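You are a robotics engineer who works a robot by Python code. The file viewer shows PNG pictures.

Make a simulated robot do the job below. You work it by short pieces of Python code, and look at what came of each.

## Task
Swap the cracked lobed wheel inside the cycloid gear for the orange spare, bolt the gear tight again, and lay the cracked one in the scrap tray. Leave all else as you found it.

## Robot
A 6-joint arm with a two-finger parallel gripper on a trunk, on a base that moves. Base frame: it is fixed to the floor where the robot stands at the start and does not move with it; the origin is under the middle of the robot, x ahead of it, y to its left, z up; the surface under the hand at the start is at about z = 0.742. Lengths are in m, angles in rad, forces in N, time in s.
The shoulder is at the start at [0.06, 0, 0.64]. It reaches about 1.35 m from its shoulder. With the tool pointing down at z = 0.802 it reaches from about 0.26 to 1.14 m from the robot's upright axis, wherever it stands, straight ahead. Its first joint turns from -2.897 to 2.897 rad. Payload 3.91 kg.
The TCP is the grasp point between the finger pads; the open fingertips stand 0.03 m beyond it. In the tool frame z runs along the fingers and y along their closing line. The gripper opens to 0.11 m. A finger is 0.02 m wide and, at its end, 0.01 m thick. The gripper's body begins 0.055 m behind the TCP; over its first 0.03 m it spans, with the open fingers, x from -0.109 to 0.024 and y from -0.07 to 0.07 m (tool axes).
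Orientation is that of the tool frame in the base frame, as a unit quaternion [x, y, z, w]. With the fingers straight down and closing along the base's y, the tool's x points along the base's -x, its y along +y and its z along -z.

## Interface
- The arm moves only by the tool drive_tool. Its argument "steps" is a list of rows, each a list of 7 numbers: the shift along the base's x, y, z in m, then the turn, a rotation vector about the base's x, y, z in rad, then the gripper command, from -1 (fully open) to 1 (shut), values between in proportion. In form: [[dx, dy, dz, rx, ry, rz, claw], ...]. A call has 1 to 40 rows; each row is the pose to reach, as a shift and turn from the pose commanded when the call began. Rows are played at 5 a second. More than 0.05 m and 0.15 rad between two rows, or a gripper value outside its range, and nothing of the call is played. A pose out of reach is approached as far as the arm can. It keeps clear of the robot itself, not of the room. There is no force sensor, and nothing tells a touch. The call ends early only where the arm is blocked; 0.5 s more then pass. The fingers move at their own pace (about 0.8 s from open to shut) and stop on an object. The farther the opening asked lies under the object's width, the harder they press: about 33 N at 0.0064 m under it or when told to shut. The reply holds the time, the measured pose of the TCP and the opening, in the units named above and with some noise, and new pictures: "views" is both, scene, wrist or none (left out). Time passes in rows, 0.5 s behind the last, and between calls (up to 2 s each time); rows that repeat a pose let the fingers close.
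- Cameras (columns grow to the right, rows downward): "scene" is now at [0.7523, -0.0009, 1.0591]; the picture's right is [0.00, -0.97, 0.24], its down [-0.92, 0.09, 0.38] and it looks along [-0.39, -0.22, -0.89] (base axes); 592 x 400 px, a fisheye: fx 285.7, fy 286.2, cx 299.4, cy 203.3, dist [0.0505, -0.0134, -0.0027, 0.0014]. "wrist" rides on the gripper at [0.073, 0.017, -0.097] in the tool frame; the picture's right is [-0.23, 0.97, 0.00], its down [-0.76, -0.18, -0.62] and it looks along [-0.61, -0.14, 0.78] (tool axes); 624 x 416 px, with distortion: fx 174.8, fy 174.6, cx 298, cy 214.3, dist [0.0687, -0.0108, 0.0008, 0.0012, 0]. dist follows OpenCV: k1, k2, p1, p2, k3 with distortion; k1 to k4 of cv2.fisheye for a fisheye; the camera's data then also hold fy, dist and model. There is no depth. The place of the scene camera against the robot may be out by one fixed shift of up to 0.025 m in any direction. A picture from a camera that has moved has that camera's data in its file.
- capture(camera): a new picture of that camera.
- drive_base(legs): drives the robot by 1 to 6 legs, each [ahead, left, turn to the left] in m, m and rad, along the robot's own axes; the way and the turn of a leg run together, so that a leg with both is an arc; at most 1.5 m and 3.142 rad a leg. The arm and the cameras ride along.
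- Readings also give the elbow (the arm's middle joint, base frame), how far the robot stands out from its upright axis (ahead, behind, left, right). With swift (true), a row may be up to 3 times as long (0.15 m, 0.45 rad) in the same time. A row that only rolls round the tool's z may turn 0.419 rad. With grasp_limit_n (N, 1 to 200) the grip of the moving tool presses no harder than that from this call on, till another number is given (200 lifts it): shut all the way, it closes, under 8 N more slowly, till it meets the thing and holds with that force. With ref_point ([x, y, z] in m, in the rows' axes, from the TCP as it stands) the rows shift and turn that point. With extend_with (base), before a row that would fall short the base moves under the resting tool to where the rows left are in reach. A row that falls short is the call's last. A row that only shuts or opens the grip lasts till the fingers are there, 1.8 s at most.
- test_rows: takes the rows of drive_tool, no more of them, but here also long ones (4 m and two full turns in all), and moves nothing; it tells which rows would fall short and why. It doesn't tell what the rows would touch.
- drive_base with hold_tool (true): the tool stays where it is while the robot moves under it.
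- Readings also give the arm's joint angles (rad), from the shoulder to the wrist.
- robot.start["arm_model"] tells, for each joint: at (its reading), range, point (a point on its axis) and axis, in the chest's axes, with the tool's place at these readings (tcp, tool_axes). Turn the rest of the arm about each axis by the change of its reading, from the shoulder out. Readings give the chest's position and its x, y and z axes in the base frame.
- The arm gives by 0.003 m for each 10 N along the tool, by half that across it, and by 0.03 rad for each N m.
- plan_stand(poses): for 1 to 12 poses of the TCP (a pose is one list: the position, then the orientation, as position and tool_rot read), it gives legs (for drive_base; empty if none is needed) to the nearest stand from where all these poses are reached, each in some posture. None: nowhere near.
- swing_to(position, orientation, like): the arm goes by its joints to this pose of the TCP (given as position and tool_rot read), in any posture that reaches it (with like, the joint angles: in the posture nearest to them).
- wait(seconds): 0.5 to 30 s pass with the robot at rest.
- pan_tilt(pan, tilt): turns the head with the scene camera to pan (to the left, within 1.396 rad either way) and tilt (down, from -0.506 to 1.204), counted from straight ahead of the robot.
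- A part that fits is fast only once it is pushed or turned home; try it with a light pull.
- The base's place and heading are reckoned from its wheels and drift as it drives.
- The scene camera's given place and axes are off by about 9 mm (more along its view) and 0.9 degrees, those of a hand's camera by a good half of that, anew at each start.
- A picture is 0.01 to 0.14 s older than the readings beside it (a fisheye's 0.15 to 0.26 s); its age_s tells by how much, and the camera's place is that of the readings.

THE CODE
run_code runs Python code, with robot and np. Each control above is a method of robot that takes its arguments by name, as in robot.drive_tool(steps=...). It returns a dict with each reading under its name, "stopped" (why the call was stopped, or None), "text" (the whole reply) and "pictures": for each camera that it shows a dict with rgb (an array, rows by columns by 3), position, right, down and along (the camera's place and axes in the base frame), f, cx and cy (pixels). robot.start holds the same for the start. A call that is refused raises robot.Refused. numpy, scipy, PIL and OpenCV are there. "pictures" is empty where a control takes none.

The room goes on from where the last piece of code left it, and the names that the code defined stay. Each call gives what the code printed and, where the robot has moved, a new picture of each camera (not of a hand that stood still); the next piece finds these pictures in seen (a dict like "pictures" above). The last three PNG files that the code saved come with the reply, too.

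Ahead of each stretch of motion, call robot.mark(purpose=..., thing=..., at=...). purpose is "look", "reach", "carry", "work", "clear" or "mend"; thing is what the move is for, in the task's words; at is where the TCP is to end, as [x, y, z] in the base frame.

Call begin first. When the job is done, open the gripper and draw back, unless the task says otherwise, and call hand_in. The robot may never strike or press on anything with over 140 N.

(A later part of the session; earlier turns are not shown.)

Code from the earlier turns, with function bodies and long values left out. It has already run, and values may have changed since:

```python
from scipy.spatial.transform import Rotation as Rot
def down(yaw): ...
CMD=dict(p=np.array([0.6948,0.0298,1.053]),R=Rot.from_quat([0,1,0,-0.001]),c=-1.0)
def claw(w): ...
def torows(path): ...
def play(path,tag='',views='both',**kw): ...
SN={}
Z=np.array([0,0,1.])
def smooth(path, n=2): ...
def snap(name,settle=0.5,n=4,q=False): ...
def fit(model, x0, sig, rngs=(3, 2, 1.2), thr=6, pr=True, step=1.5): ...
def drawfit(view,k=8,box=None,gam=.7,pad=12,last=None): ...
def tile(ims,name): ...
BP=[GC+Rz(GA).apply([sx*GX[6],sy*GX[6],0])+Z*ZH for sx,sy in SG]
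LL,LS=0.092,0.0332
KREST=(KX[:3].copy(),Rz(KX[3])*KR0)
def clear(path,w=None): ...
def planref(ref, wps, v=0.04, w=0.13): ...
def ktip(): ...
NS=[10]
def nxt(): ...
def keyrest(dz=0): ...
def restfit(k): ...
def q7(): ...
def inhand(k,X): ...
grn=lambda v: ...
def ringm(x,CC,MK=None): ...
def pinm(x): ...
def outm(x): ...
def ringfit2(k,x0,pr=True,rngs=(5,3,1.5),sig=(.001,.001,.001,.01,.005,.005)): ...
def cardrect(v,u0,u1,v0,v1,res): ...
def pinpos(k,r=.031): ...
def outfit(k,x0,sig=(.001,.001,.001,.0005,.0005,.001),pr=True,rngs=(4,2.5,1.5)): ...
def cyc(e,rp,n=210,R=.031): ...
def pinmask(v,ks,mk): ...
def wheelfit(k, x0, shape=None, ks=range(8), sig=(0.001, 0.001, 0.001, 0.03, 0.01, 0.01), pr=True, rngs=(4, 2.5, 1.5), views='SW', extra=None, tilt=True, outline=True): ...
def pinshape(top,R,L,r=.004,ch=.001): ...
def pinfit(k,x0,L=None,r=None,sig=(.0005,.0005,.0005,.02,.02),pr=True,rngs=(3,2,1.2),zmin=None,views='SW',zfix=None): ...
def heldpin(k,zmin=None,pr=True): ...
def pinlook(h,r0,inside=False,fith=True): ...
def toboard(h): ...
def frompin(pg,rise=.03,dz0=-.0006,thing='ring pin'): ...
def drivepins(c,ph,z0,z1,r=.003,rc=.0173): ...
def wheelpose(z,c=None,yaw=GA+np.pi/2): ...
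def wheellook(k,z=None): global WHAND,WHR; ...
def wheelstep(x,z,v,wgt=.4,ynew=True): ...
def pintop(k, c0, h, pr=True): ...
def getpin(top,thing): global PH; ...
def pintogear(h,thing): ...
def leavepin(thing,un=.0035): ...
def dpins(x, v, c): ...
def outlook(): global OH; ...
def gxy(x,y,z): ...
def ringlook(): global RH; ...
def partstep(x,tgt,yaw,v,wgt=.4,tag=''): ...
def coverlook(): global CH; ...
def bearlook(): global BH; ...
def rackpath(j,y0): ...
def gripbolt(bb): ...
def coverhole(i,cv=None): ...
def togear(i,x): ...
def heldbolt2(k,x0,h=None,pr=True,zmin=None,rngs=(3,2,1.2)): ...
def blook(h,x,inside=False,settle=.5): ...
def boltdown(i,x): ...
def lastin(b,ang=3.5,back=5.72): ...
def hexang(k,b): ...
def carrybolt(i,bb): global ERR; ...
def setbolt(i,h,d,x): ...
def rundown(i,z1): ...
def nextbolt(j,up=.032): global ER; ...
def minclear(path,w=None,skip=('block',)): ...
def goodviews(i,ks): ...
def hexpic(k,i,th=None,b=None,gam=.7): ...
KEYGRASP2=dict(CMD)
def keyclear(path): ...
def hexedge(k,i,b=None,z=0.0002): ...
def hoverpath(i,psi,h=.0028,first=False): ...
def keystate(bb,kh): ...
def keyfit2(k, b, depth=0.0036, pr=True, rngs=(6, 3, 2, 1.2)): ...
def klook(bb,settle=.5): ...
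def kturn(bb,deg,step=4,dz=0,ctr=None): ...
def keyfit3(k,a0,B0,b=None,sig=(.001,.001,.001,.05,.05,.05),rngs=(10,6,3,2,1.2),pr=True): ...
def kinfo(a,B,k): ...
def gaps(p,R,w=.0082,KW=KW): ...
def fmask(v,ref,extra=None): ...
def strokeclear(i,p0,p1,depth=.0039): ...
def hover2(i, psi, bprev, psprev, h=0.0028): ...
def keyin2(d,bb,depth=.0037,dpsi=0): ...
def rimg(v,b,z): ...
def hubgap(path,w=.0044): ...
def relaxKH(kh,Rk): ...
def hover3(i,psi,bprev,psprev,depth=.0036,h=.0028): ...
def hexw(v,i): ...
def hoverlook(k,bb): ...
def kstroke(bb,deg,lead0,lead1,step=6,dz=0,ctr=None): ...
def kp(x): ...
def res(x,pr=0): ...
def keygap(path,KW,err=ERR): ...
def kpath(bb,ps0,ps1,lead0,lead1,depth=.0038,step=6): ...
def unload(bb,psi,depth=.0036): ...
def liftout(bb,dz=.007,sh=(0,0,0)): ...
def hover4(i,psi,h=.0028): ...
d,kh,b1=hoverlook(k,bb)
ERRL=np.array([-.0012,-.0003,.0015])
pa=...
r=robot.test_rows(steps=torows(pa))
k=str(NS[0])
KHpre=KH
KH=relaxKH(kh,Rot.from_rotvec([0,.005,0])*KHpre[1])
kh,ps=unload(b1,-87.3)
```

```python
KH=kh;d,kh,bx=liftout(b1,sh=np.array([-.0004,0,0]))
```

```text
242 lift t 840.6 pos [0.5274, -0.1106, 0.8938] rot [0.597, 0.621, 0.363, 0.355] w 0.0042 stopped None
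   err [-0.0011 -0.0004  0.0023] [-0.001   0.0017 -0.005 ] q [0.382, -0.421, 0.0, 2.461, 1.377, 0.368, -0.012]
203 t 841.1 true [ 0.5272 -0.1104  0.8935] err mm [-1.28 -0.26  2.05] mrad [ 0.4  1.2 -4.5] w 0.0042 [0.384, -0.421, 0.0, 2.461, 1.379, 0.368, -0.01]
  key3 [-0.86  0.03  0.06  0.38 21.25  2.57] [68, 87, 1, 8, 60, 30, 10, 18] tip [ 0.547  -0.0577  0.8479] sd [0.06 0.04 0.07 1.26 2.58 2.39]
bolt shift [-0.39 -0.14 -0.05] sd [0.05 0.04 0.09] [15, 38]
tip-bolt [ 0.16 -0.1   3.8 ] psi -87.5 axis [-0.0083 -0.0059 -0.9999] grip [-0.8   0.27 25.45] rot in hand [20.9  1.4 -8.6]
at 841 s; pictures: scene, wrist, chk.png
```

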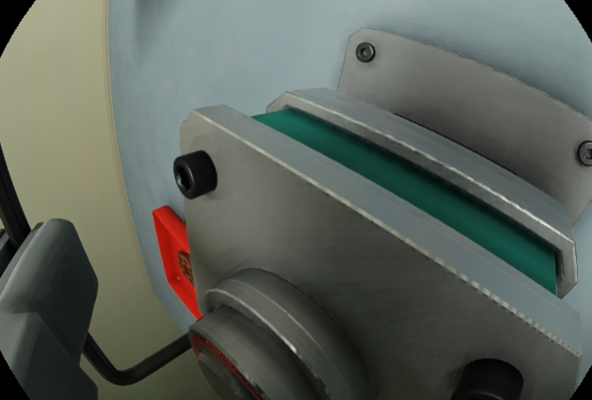

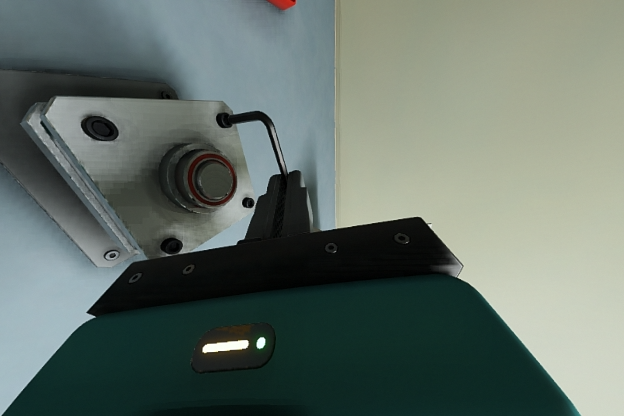

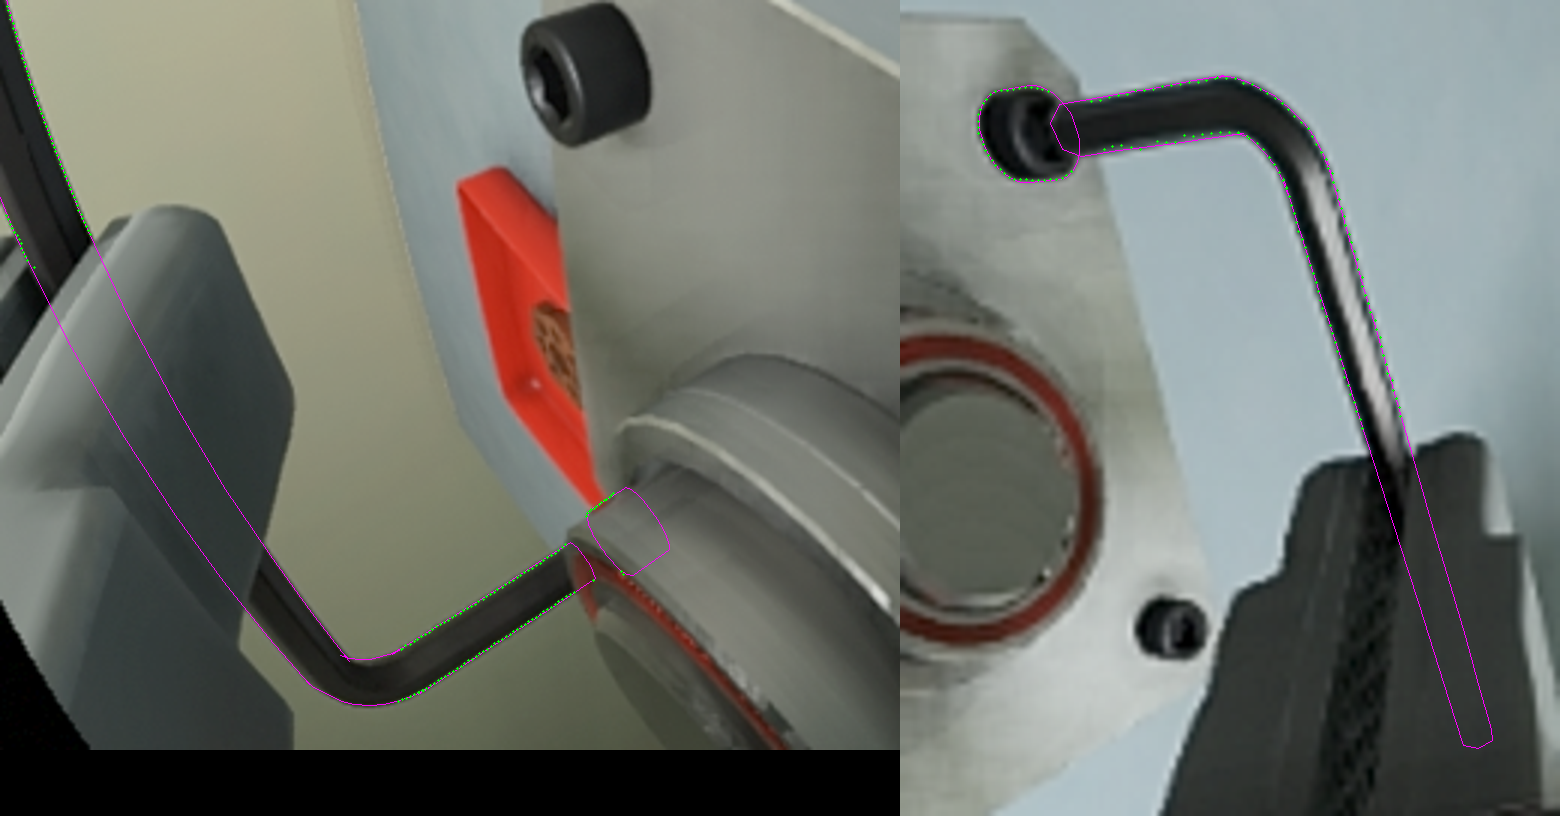

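```python
KH=kh
for v in('W201','W202','W203'): hexw(v,2)
pa,bb=hover4(0,-20.2)
r=robot.test_rows(steps=torows(pa))
if 'every row' in r['text']:
    robot.mark(purpose='carry',thing='hex key to the next bolt',at=list(pa[-1][0]))
    play(pa,'to b0',views=None);k=nxt();snap(k,.8);d,kh,b1=hoverlook(k,bb)
```

```text
W201 2 35.6 strength 0.22
W202 2 35.4 strength 0.49
W203 2 37.0 strength 0.38
{('fingers', 'hub'): 19, ('head', 'card'): 25}
key {'gear': 21, 'hub': 12, 'pins': 29, 'b0': 15, 'b1': 23}
hubgap 23.0 16 every row is in reach
243 to b0 t 845.1 pos [0.5763, -0.1632, 0.8904] rot [0.155, 0.845, 0.503, 0.094] w 0.0042 stopped None
   err [-0.0015 -0.0007 -0.0002] [-0.0007 -0.0023 -0.0044] q [0.634, 0.03, 0.0, 2.079, 1.016, 1.525, -0.597]
204 t 845.9 true [ 0.5769 -0.1619  0.8918] err mm [-0.85  0.58  1.19] mrad [ 1.7 -0.8 -5. ] w 0.0042 [0.632, 0.028, 0.0, 2.079, 1.016, 1.525, -0.595]
  key3 [ 0.03  0.21  0.13  8.34  0.74 -5.69] [38, 71, 0, 0, 60, 33, 10, 18] tip [ 0.5362 -0.1223  0.8468] sd [0.03 0.05 0.03 2.58 1.28 2.69]
bolt shift [ 0.6   0.65 -0.59] sd [0.03 0.04 0.03] [80, 37]
tip-bolt [0.02 0.72 3.24] psi -20.8 axis [ 0.0001  0.0101 -0.9999] grip [-0.88  0.05 25.18] rot in hand [13.4 -1.8 -2.6]
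at 846 s; pictures: scene, wrist, chk.png
```

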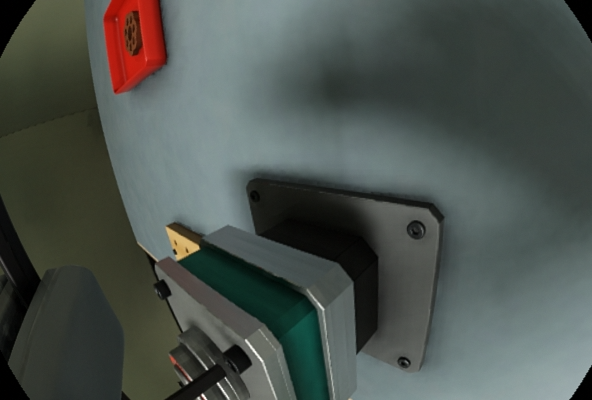

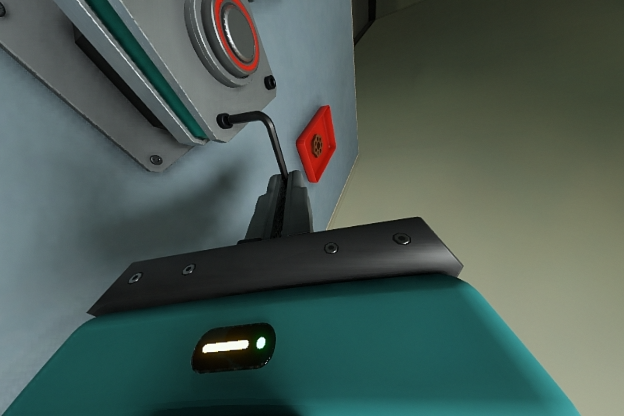

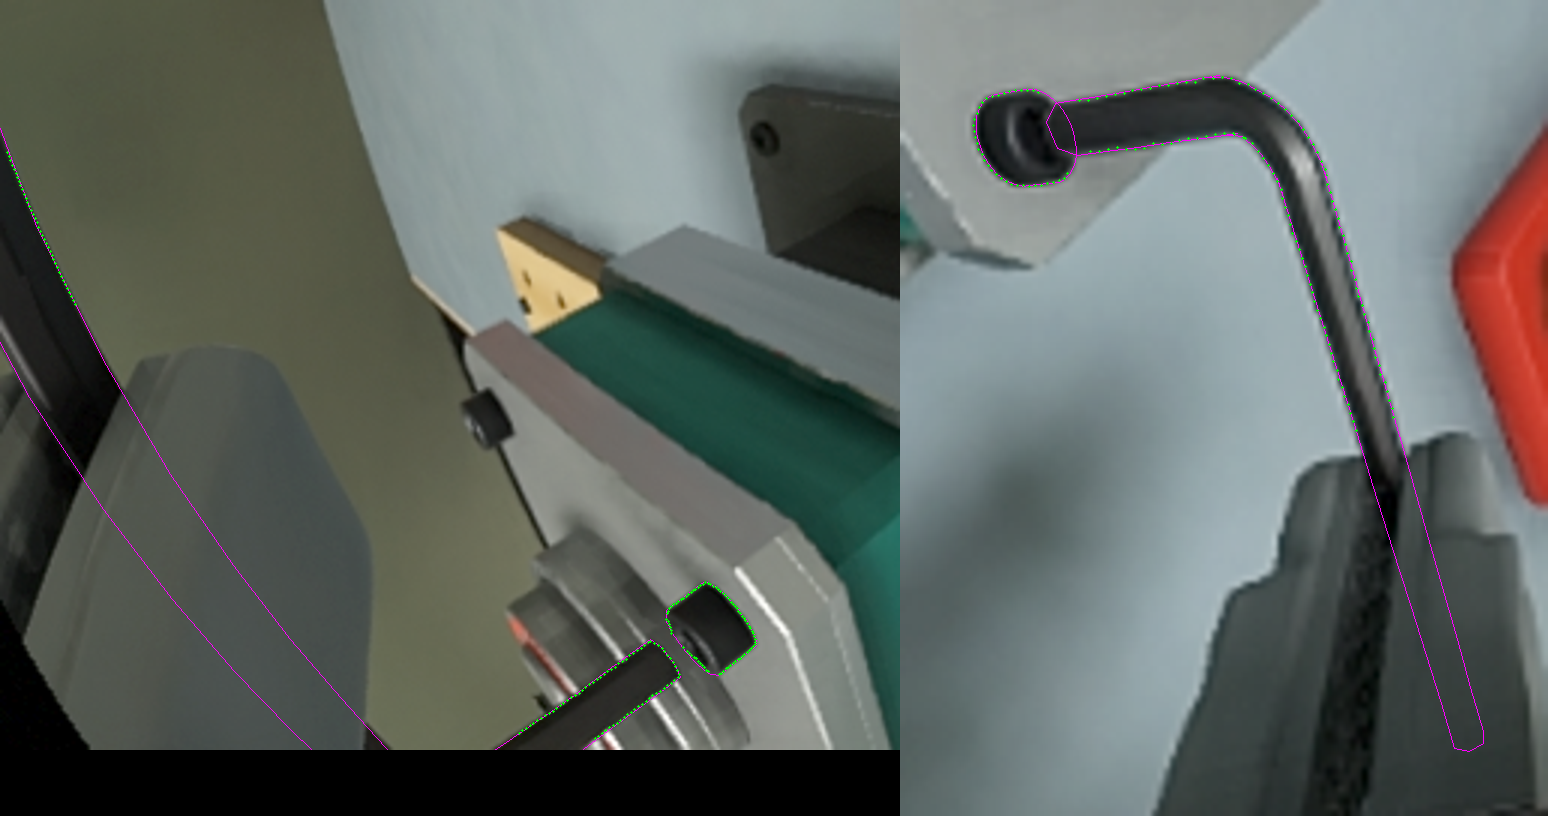

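```python
KH=kh;ERR=np.array([-.001,-.0002,.0014]);kh,ps=keyin2(d,b1,dpsi=.4)
k=str(NS[0]);print('rigid',((SN[k]['p']+SN[k]['R'].apply(ktip())-b1)*1e3).round(2))
```

```text
244 insert t 847.3 pos [0.576, -0.1626, 0.8851] rot [0.151, 0.846, 0.504, 0.09] w 0.0042 stopped None
   err [-0.0021 -0.0001  0.0016] [ 0.0005  0.0003 -0.0001] q [0.632, 0.037, 0.0, 2.082, 1.011, 1.527, -0.607]
205 t 847.8 true [ 0.5773 -0.1624  0.8854] err mm [-0.79  0.09  1.9 ] mrad [ 1.5  1.3 -1.2] w 0.0042 [0.632, 0.037, 0.0, 2.08, 1.011, 1.527, -0.607]
  key2 [-0.13 -0.24  0.01 10.91  1.66 11.65] [39, 44, 0, 0, 60, 23, 10, 18] tip-bolt [-0.13 -0.24 -3.01]
  >> cmd psi -20.1 key psi -20.1 lag -0.0 | tcp lag tang 0.34 rad 0.09 z 0.50 mm | yaw lag -1.2 mrad | grip pt [ 0.14  0.07 25.19] tilt tang 10 rad 0 mrad
rigid [-0.11 -0.26 -3.02]
at 848 s; pictures: scene, wrist, k205.png
```

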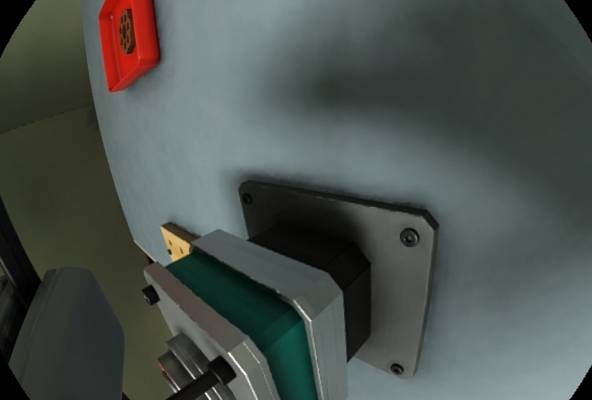

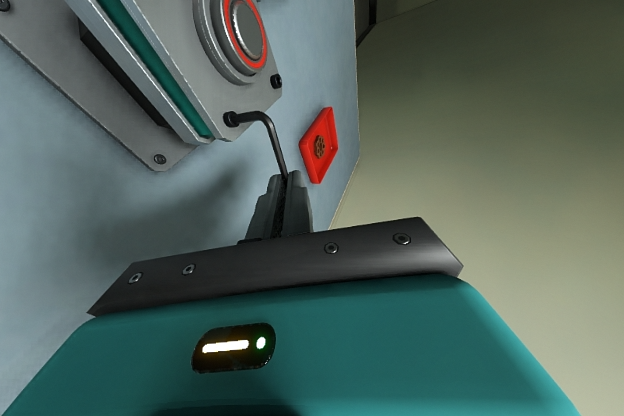

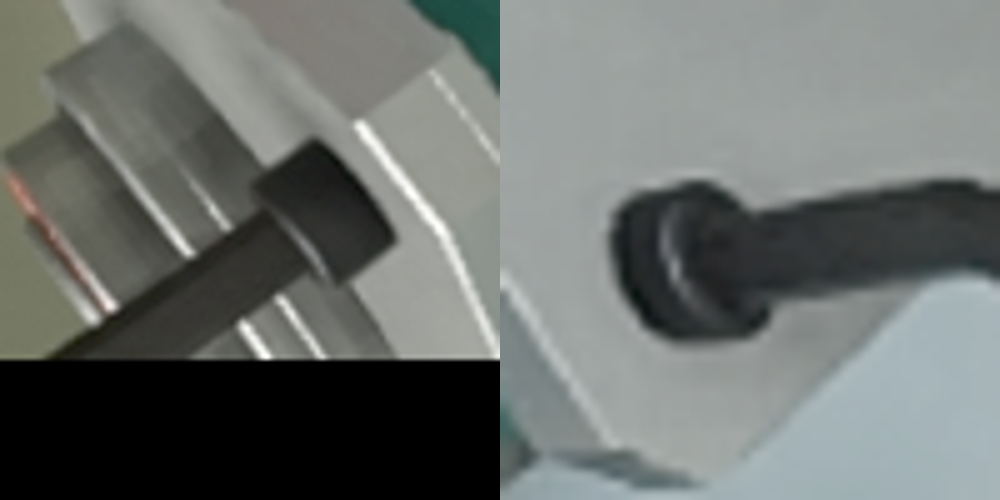

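```python
ERRL=np.array([-.001,0,.0015]);ERR=ERRL.copy()
pa=kpath(b1,-20.1,-20.2,0,0,depth=.0038)+kpath(b1,-20.2,-28,0,.0025,step=4,depth=.0038)+kpath(b1,-28,-51.5,.0025,.0045,step=6,depth=.0038);clear(pa,.005)
r=robot.test_rows(steps=torows(pa));print(len(pa),r['text'][:100])
robot.mark(purpose='work',thing='tighten the bolt with the hex key',at=list(pa[-1][0]))
play(pa,'stroke',views=None);kh,ps=klook(b1);print('rot in hand',((kh[1]*KH[1].inv()).as_rotvec()*1e3).round(1))
k=str(NS[0]);tile([drawfit('S'+k,3,box=(0,150,300,400),last=klook.kf),drawfit('W'+k,6,last=klook.kf)],'chk.png');hexw('W'+k,3)
```

```text
{('head', 'card'): 22}
7 every row is in reach
245 stroke t 849.7 pos [0.55, -0.1774, 0.8847] rot [0.371, 0.774, 0.458, 0.231] w 0.0042 stopped None
   err [0.0013 0.0029 0.0011] [-0.0042 -0.0167 -0.0037] q [0.695, -0.145, 0.0, 2.272, 1.237, 1.147, -0.449]
206 t 850.2 true [ 0.5514 -0.1775  0.8856] err mm [2.71 2.79 1.97] mrad [ -1.1 -17.2  -5.6] w 0.0042 [0.695, -0.147, 0.0, 2.272, 1.237, 1.145, -0.447]
  key2 [ -0.51  -0.51   0.53  21.88 -16.56  48.5 ] [67, 66, 0, 0, 59, 22, 11, 19] tip-bolt [-0.51 -0.51 -3.1 ]
  >> cmd psi -51.5 key psi -48.4 lag 3.1 | tcp lag tang 4.62 rad 0.37 z 0.47 mm | yaw lag -5.6 mrad | grip pt [ 0.27  0.16 26.18] tilt tang 27 rad -0 mrad
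rot in hand [-14.3  61.1 -12.3]
W206 3 41.5 strength 0.64
at 850 s; pictures: scene, wrist, k206.png, chk.png
```

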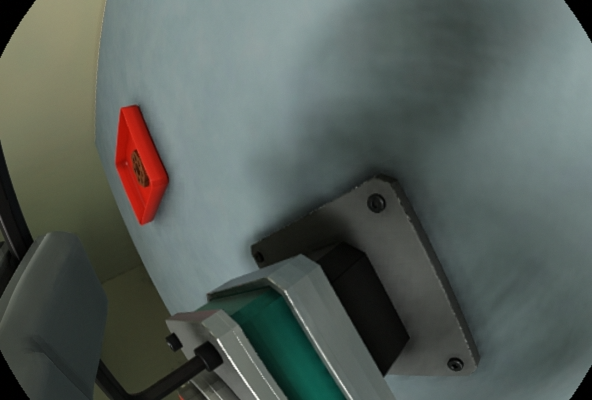

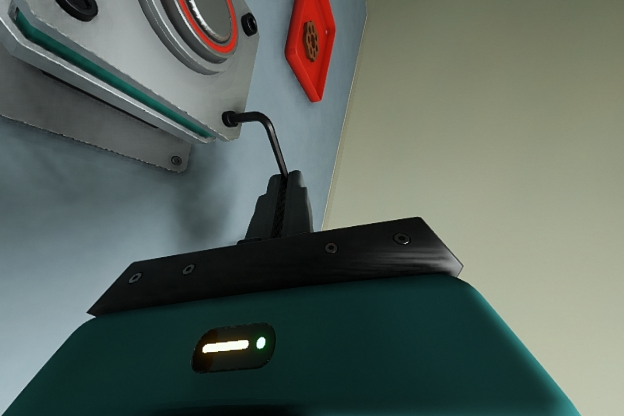

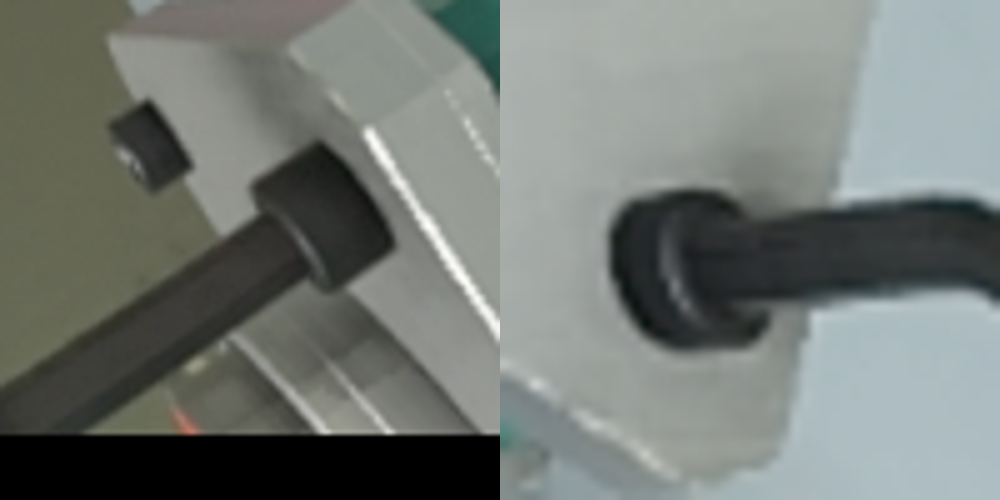

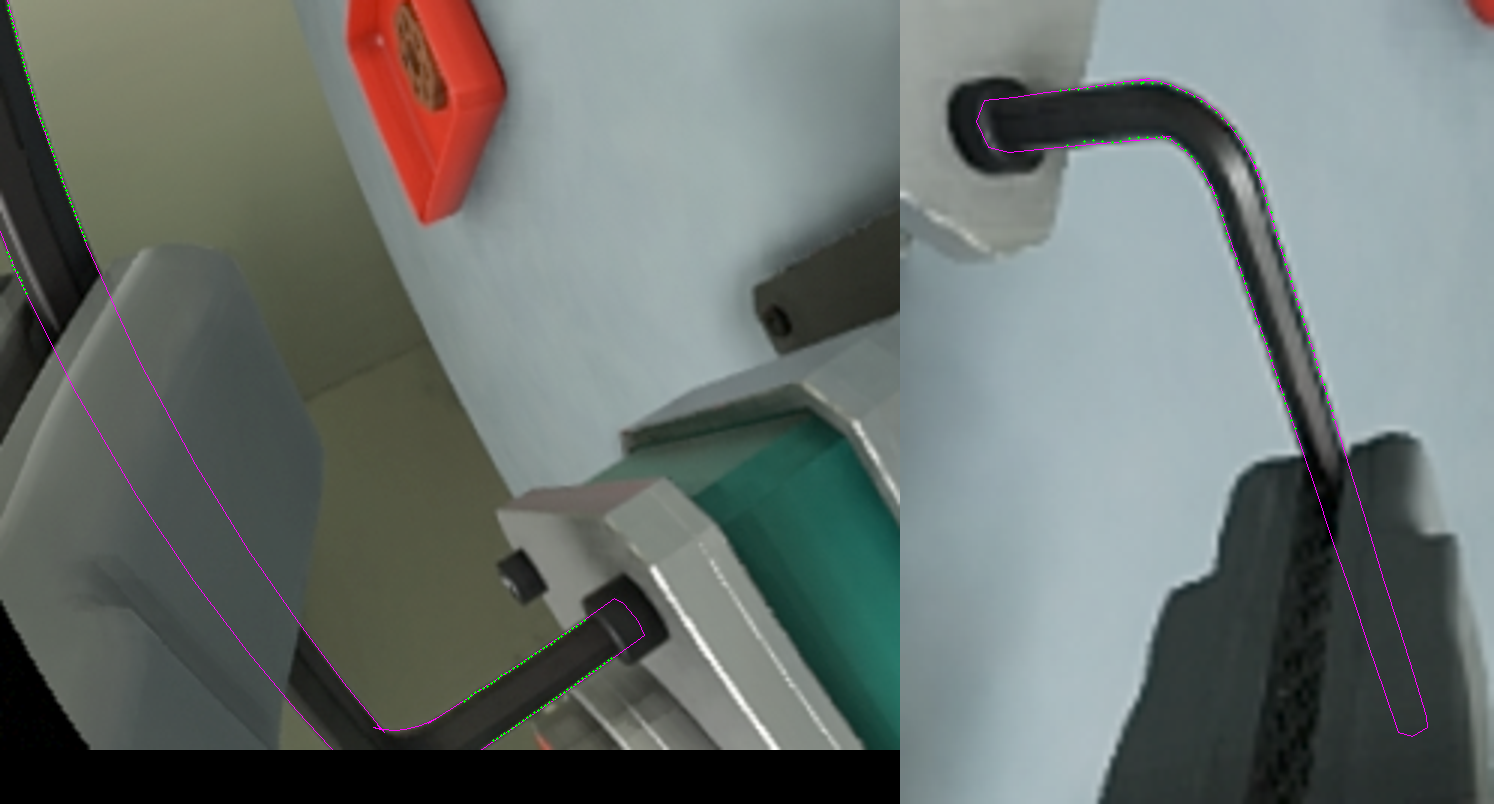

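```python
KHpre=KH;KH=relaxKH(kh,Rot.from_rotvec([0,.005,0])*KHpre[1])
kh,ps=unload(b1,-40.7,depth=.0033)
```

```text
[ 0.0129  0.0059  0.0011 -0.0017 -0.0017  0.1841  1.    ] 72.0
246 unload t 851.4 pos [0.5596, -0.1741, 0.8862] rot [0.302, 0.808, 0.473, 0.179] w 0.0042 stopped None
   err [-0.002   0.0003  0.0015] [-0.0027  0.0063 -0.0009] q [0.681, -0.082, 0.0, 2.203, 1.145, 1.279, -0.483]
207 t 851.9 true [ 0.5609 -0.1739  0.8863] err mm [-0.76  0.5   1.58] mrad [-0.6  5.3 -1.1] w 0.0042 [0.681, -0.08, 0.0, 2.201, 1.145, 1.281, -0.483]
  key2 [ -0.25  -0.26   0.07 -12.67  15.78  -6.25] [47, 63, 0, 0, 59, 24, 10, 18] tip-bolt [-0.25 -0.26 -3.05]
  >> cmd psi -40.7 key psi -40.5 lag 0.2 | tcp lag tang 0.54 rad -0.14 z 0.08 mm | yaw lag -1.1 mrad | grip pt [ 0.    0.04 26.19] tilt tang -20 rad -0 mrad
rot in hand [15.9  3.8 -2.1] err-ERRL [0.24 0.5  0.08]
at 852 s; pictures: scene, wrist, k207.png
```

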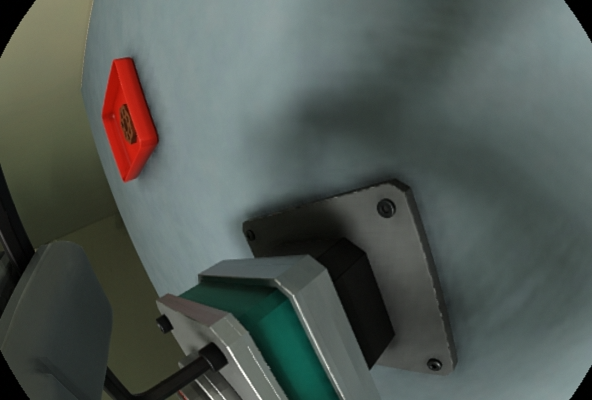

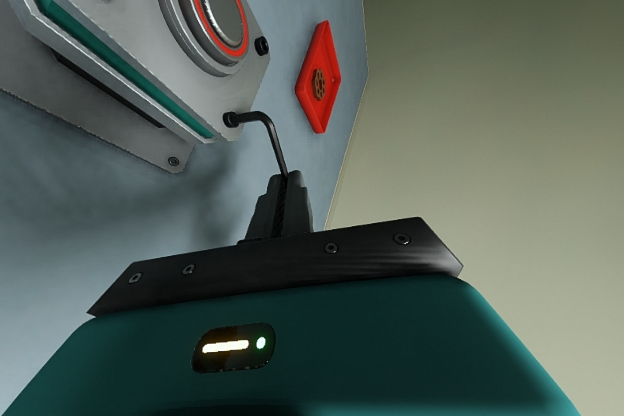

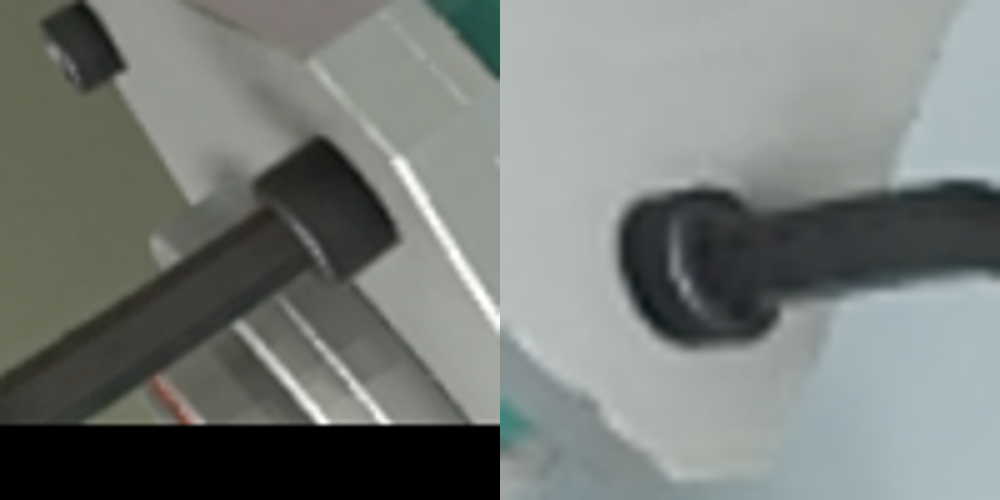

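```python
d,kh,bx=liftout(b1)
KH=kh
for kk in('173','174','29','30','7','171','172'):
    if kk in SN: print(kk,SN[kk]['r']['t'],SN[kk]['cmd']['p'],SN[kk]['p']-SN[kk]['cmd']['p'],SN[kk]['cmd']['R'].as_rotvec(),SN[kk]['r']['joint angles'],SN[kk]['r']['gripper_width'])
print(KREST[0],KREST[1].as_matrix(),keyrest(0)[0],KEYGRASP2)
```

```text
247 lift t 852.8 pos [0.56, -0.174, 0.8927] rot [0.303, 0.807, 0.474, 0.18] w 0.0042 stopped None
   err [-0.0016  0.0004  0.001 ] [-0.0004  0.0047 -0.0037] q [0.681, -0.089, 0.0, 2.197, 1.145, 1.285, -0.471]
208 t 853.3 true [ 0.5603 -0.1735  0.8933] err mm [-1.34  0.93  1.6 ] mrad [ 0.3  3.1 -4.6] w 0.0042 [0.681, -0.089, 0.0, 2.196, 1.145, 1.286, -0.471]
  key3 [-0.25 -0.63  0.18 -7.56  9.52  2.31] [48, 90, 0, 0, 60, 33, 10, 18] tip [ 0.5357 -0.1226  0.8477] sd [0.03 0.05 0.04 2.06 1.84 2.5 ]
bolt shift [-0.45 -0.51  0.63] sd [0.03 0.05 0.03] [89, 37]
tip-bolt [-0.04  0.94  3.43] psi -40.8 axis [-0.0126 -0.0073 -0.9999] grip [-1.02 -0.01 26.11] rot in hand [25.3  6.3 -1.9]
173 761.7 [ 0.492 -0.098  0.93 ] [-0.0011  0.0006  0.0019] [0.2738 3.1296 0.    ] [0.222, -0.253, 0.0, 2.066, -0.003, 1.325, -0.052] 0.0043
174 761.1 [ 0.492 -0.098  0.93 ] [-0.0011  0.0006  0.0019] [0.2738 3.1296 0.    ] [0.222, -0.251, 0.0, 2.066, -0.003, 1.325, -0.051] 0.0043
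29 84.3 [ 0.3673 -0.396   0.7837] [-0.0013 -0.0003  0.0009] [-1.7939  2.1524 -0.5994] [1.052, -0.173, 0.0, 2.334, 0.557, 0.681, -2.829] 0.0043
30 90.8 [ 0.3555 -0.3921  0.7999] [-0.0008  0.0009  0.0011] [-1.783   2.1544 -0.6031] [1.073, -0.206, 0.0, 2.33, 0.55, 0.724, -2.819] 0.0112
7 20.1 [ 0.3664 -0.3971  0.7775] [-0.0012  0.0003  0.0016] [-1.7697  2.1044 -0.5639] [1.08, -0.155, 0.0, 2.335, 0.641, 0.724, -2.916] 0.0043
171 754.0 [ 0.3591 -0.3952  0.7913] [-0.0025 -0.0007  0.0013] [-1.7697  2.1044 -0.5639] [1.098, -0.176, 0.0, 2.325, 0.623, 0.761, -2.904] 0.0135
172 756.4 [ 0.3684 -0.3962  0.7767] [-0.0015  0.      0.002 ] [-1.7697  2.1044 -0.5639] [1.077, -0.154, 0.0, 2.334, 0.641, 0.724, -2.909] 0.0043
[ 0.3685 -0.4503  0.7578] [[ 0.1715  0.      0.9852]
 [ 0.9852  0.     -0.1715]
 [ 0.      1.      0.    ]] [ 0.3652 -0.3973  0.7808] {'p': array([ 0.3684, -0.3962,  0.7767]), 'R': Rotation.from_matrix(array([[-0.1715, -0.8532,  0.4926],
                            [-0.9852,  0.1485, -0.0857],
                            [-0.    , -0.5   , -0.866 ]])), 'c': 1}
at 853 s; pictures: scene, wrist, chk.png
```

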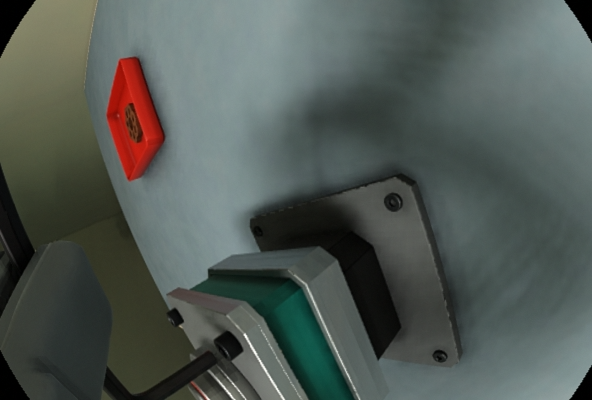

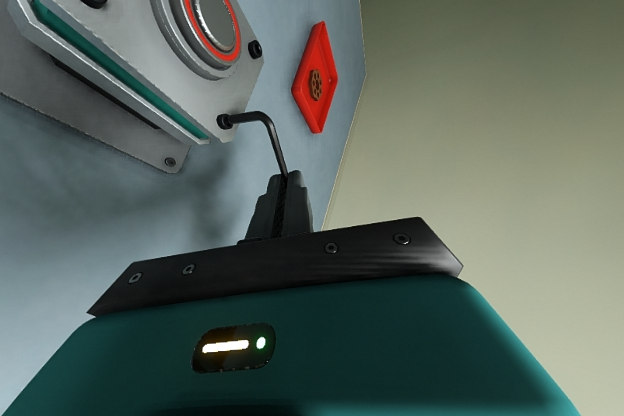

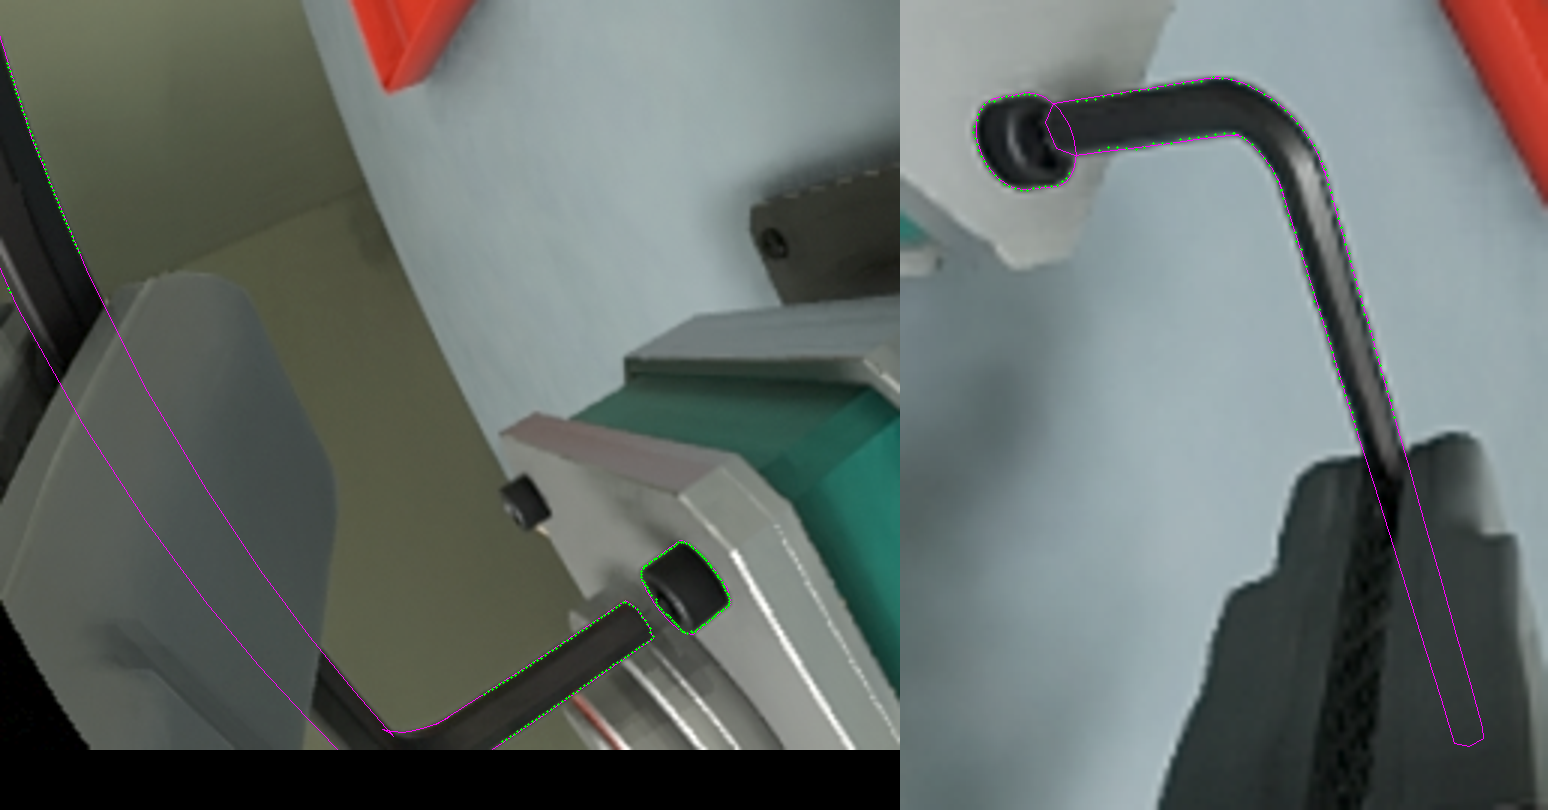

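```python
ERRK_=np.array([-.0014,0,.0015]);pr_,Rr=keyrest(.006);pr_=pr_-ERRK_
def yr(yaw,roll): return down(np.radians(yaw))*Rot.from_rotvec([np.radians(roll),0,0])
for s in(1,-1): print(s,np.degrees((yr(-40.8,60*s).inv()*CMD['R']).magnitude()),np.degrees((yr(80.1,-30*s).inv()*Rr).magnitude()))
s=1 if (yr(-40.8,60).inv()*CMD['R']).magnitude()<.3 else -1
from scipy.interpolate import PchipInterpolator as PI
p0=CMD['p'].copy();T=[0,.1,.3,.6,.82,.93,1]
PP=PI(T,np.array([p0,p0+[-.003,-.003,.022],[.515,-.205,.935],[.425,-.31,.915],[.368,-.385,.845],pr_+[-.002,0,.022],pr_]))
YY=PI([0,.06,.88,1],[[-40.8,60],[-40.8,60],[80.1,-30],[80.1,-30]])
D0=yr(-40.8,60*s).inv()*CMD['R'];D1=yr(80.1,-30*s).inv()*Rr
n=32;pa=[]
for t in np.linspace(0,1,n+1)[1:]:
    y,r_=np.interp(t,[0,.05,.9,1],[-40.8,-40.8,80.1,80.1]),np.interp(t,[0,.05,.88,1],[60,60,-30,-30]);u=min(1,t/.9)
    pa.append((PP(t),yr(y,r_*s)*Rot.from_rotvec(D0.as_rotvec()*(1-u)+D1.as_rotvec()*u),1.))
pa=smooth(pa,1);rw=np.array(torows(pa));Rs=[CMD['R']]+[q[1] for q in pa]
print('max step',np.linalg.norm(np.diff(np.r_[np.zeros((1,3)),rw[:,:3]],axis=0),axis=1).max(),max((b*a.inv()).magnitude() for a,b in zip(Rs,Rs[1:])))
clear(pa[:-3],.005);clear(pa[-3:],.005);keyclear(pa[2:]);print(robot.test_rows(steps=torows(pa))['text'][:300]);print(pa[-1][0],pr_)
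```

```text
1 121.11890653815921 58.201016548701425
-1 1.2078196373083632 1.9409490980743707
max step 0.01889179210252866 0.09729782388354605
{}
{('fingers', 'table'): 11}
key {'gear': 26, 'hub': 20, 'table': 18, 'b0': 21}
every row is in reach
[ 0.3666 -0.3973  0.7853] [ 0.3666 -0.3973  0.7853]
at 853 s; pictures: scene, wrist
```

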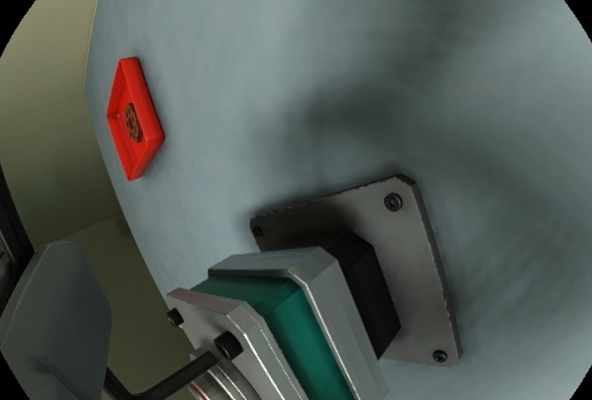

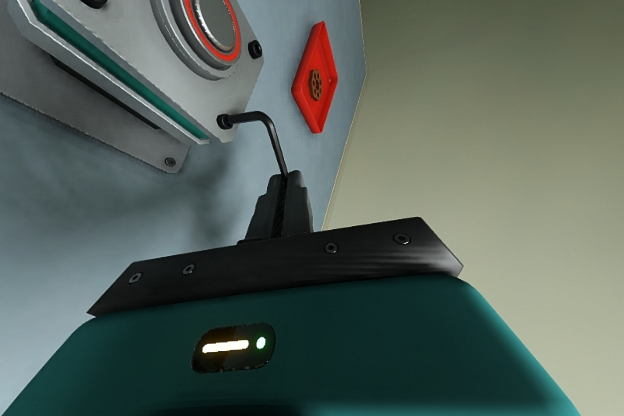

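```python
n=26;pa=[]
for t in np.linspace(0,1,n+1)[1:]:
    y,r_=np.interp(t,[0,.05,.9,1],[-40.8,-40.8,80.1,80.1]),np.interp(t,[0,.05,.88,1],[60,60,-30,-30]);u=min(1,t/.9)
    pa.append((PP(t),yr(y,r_*s)*Rot.from_rotvec(D0.as_rotvec()*(1-u)+D1.as_rotvec()*u),1.))
pa=smooth(pa,1);clear(pa[:-3],.005);keyclear(pa[2:]);r=robot.test_rows(steps=torows(pa));print(r['text'][:100])
robot.mark(purpose='carry',thing='hex key back to its rest',at=list(pr_))
play(pa,'key home',views=None);k=nxt();snap(k,.6);p,R=SN[k]['p'],SN[k]['R']
a8,B8=keyfit3(k,p+R.apply(KH[0]),R*KH[1],None,rngs=(6,3,2,1.2),sig=(.0005,.0005,.0005,.01,.01,.01));f1=fit.last
print('key-rest mm',(a8-KREST[0])*1e3,'end',(a8+B8.apply([LL,0,0])-KREST[0]-KREST[1].apply([LL,0,0]))*1e3,'tip',(a8+B8.apply([0,0,LS])-KREST[0]-KREST[1].apply([0,0,LS]))*1e3,'rot',(B8*KREST[1].inv()).as_rotvec()*1e3)
tile([drawfit('S'+k,2,box=(0,0,400,400),last=f1),drawfit('W'+k,5,last=f1,pad=25)],'chk.png')
```

```text
{}
key {'gear': 29, 'hub': 26, 'table': 18, 'b0': 26}
every row is in reach
248 key home t 859.0 pos [0.3637, -0.3973, 0.787] rot [-0.625, 0.742, -0.181, 0.162] w 0.0042 stopped None
   err [-0.0029 -0.      0.0017] [ 0.0057  0.0007 -0.0035] q [1.075, -0.157, 0.0, 2.313, 0.581, 0.766, -2.857]
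209 t 859.6 true [ 0.3638 -0.3963  0.7871] err mm [-2.82  0.99  1.83] mrad [ 5.8  1.1 -3.3] w 0.0042 [1.075, -0.157, 0.0, 2.313, 0.581, 0.766, -2.857]
  key3 [ 0.24  0.02 -0.45 -7.03 19.73  4.13] [147, 47, 0, 0, 59, 44, 10, 18] tip [ 0.3998 -0.4549  0.7633] sd [0.09 0.04 0.06 1.67 4.34 1.09]
key-rest mm [-1.395   1.0005  6.1816] end [-1.4726  1.0129  5.7389] tip [-1.3975  1.0264  5.5059] rot [-1.2581 20.8769  0.8052]
at 860 s; pictures: scene, wrist, chk.png
```

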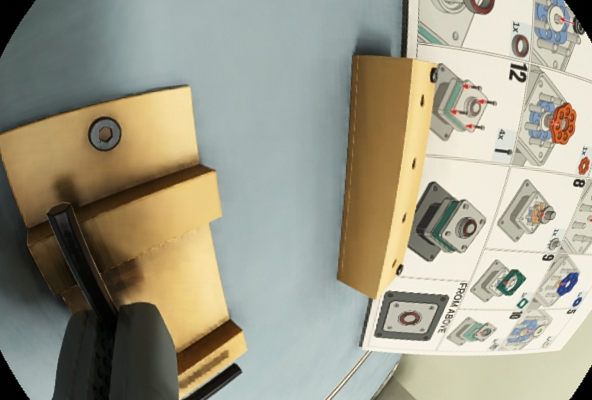

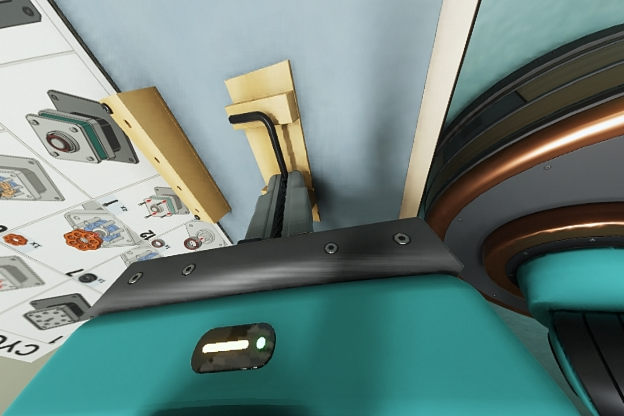

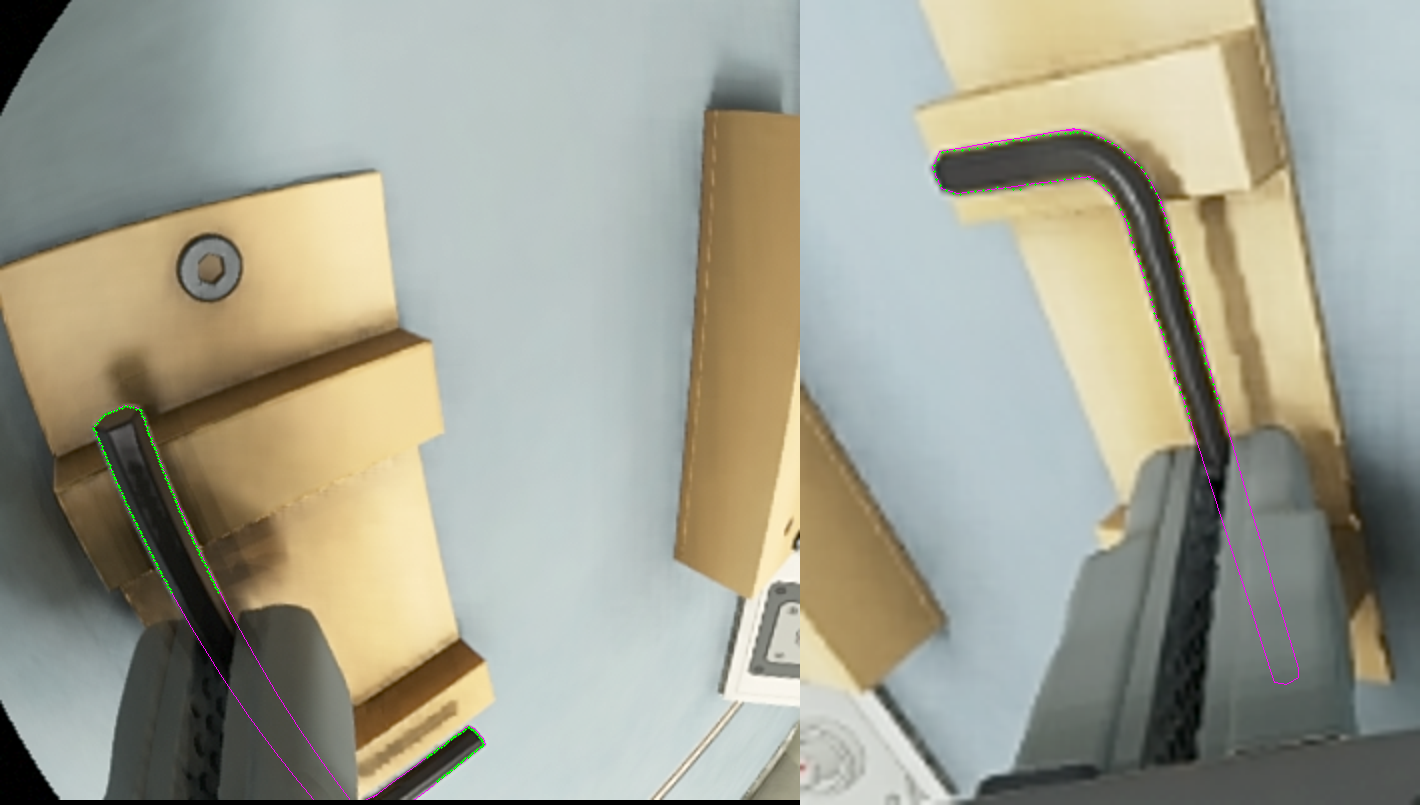

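```python
g=np.array([0,0,.026]);g0=CMD['p']+CMD['R'].apply(g);R1=Rot.from_rotvec([0,-.014,0])*CMD['R'];g1=g0+[.0008,-.0006,-.0058]
pa=planref(g,[(g1+Z*.0022,R1,None,.004),(g1,None,None,.0012)]);pl=pa[-1][0];pa+=[(pl,R1,1.)]
robot.mark(purpose='carry',thing='hex key onto its rest',at=list(pl));play(pa,'lay key',views=None)
k=nxt();snap(k,0);p,R=SN[k]['p'],SN[k]['R']
a8,B8=keyfit3(k,p+R.apply(KH[0]),R*KH[1],None,rngs=(6,3,2,1.2),sig=(.0005,.0005,.0005,.01,.01,.01))
dz=(a8+B8.apply([.05,0,0])-KREST[0]-KREST[1].apply([.05,0,0]))*1e3;print('key-rest mm',dz,'rot',(B8*KREST[1].inv()).as_rotvec()*1e3)
if abs(dz[2])<1.2:
    w_=claw(.011);pb=pl-R1.apply([0,0,.028]);robot.mark(purpose='clear',thing='hex key',at=list(pb))
    play([(pl,R1,w_),(pl,R1,w_),(pl-R1.apply([0,0,.005]),R1,w_),(pl-R1.apply([0,0,.015]),R1,w_),(pb,R1,w_)],'let go',views=None)
    k=nxt();snap(k,.5);x=restfit(k);tile([drawfit('S'+k,2,box=(0,0,400,400)),drawfit('W'+k,5,pad=25)],'chk.png')
```

```text
249 lay key t 860.5 pos [0.3655, -0.3974, 0.781] rot [-0.628, 0.738, -0.185, 0.167] w 0.0042 stopped None
   err [-0.0016  0.0005  0.0017] [0.0036 0.0021 0.0065] q [1.079, -0.15, 0.0, 2.32, 0.609, 0.756, -2.892]
210 t 860.5 true [ 0.3653 -0.397   0.7815] err mm [-1.85  0.89  2.23] mrad [4.  2.9 3.5] w 0.0042 [1.079, -0.15, 0.0, 2.32, 0.609, 0.756, -2.892]
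  key3 [ 0.06  0.02 -0.46 -4.65 22.05  2.03] [146, 47, 0, 0, 58, 44, 10, 18] tip [ 0.4018 -0.4554  0.7582] sd [0.09 0.04 0.06 1.68 4.36 1.06]
key-rest mm [0.2486 0.3936 0.6976] rot [-0.5596 10.9606  5.5072]
250 let go t 862.3 pos [0.3525, -0.3983, 0.8059] rot [-0.627, 0.738, -0.185, 0.167] w 0.0111 stopped None
   err [-0.0012 -0.0024  0.0021] [0.0039 0.0018 0.005 ] q [1.103, -0.183, 0.0, 2.302, 0.583, 0.812, -2.873]
211 t 862.8 true [ 0.3524 -0.3956  0.8053] err mm [-1.25  0.27  1.53] mrad [5.  3.8 3.6] w 0.0111 [1.103, -0.185, 0.0, 2.302, 0.581, 0.812, -2.873]
n [185, 49, 73, 39] med 0.17397010931232307 
 x [ 0.0007  0.0006 -0.0003  0.0072] 
 sd [0.0355 0.0335 0.0349 0.523 ]
at 863 s; pictures: scene, wrist, chk.png
```

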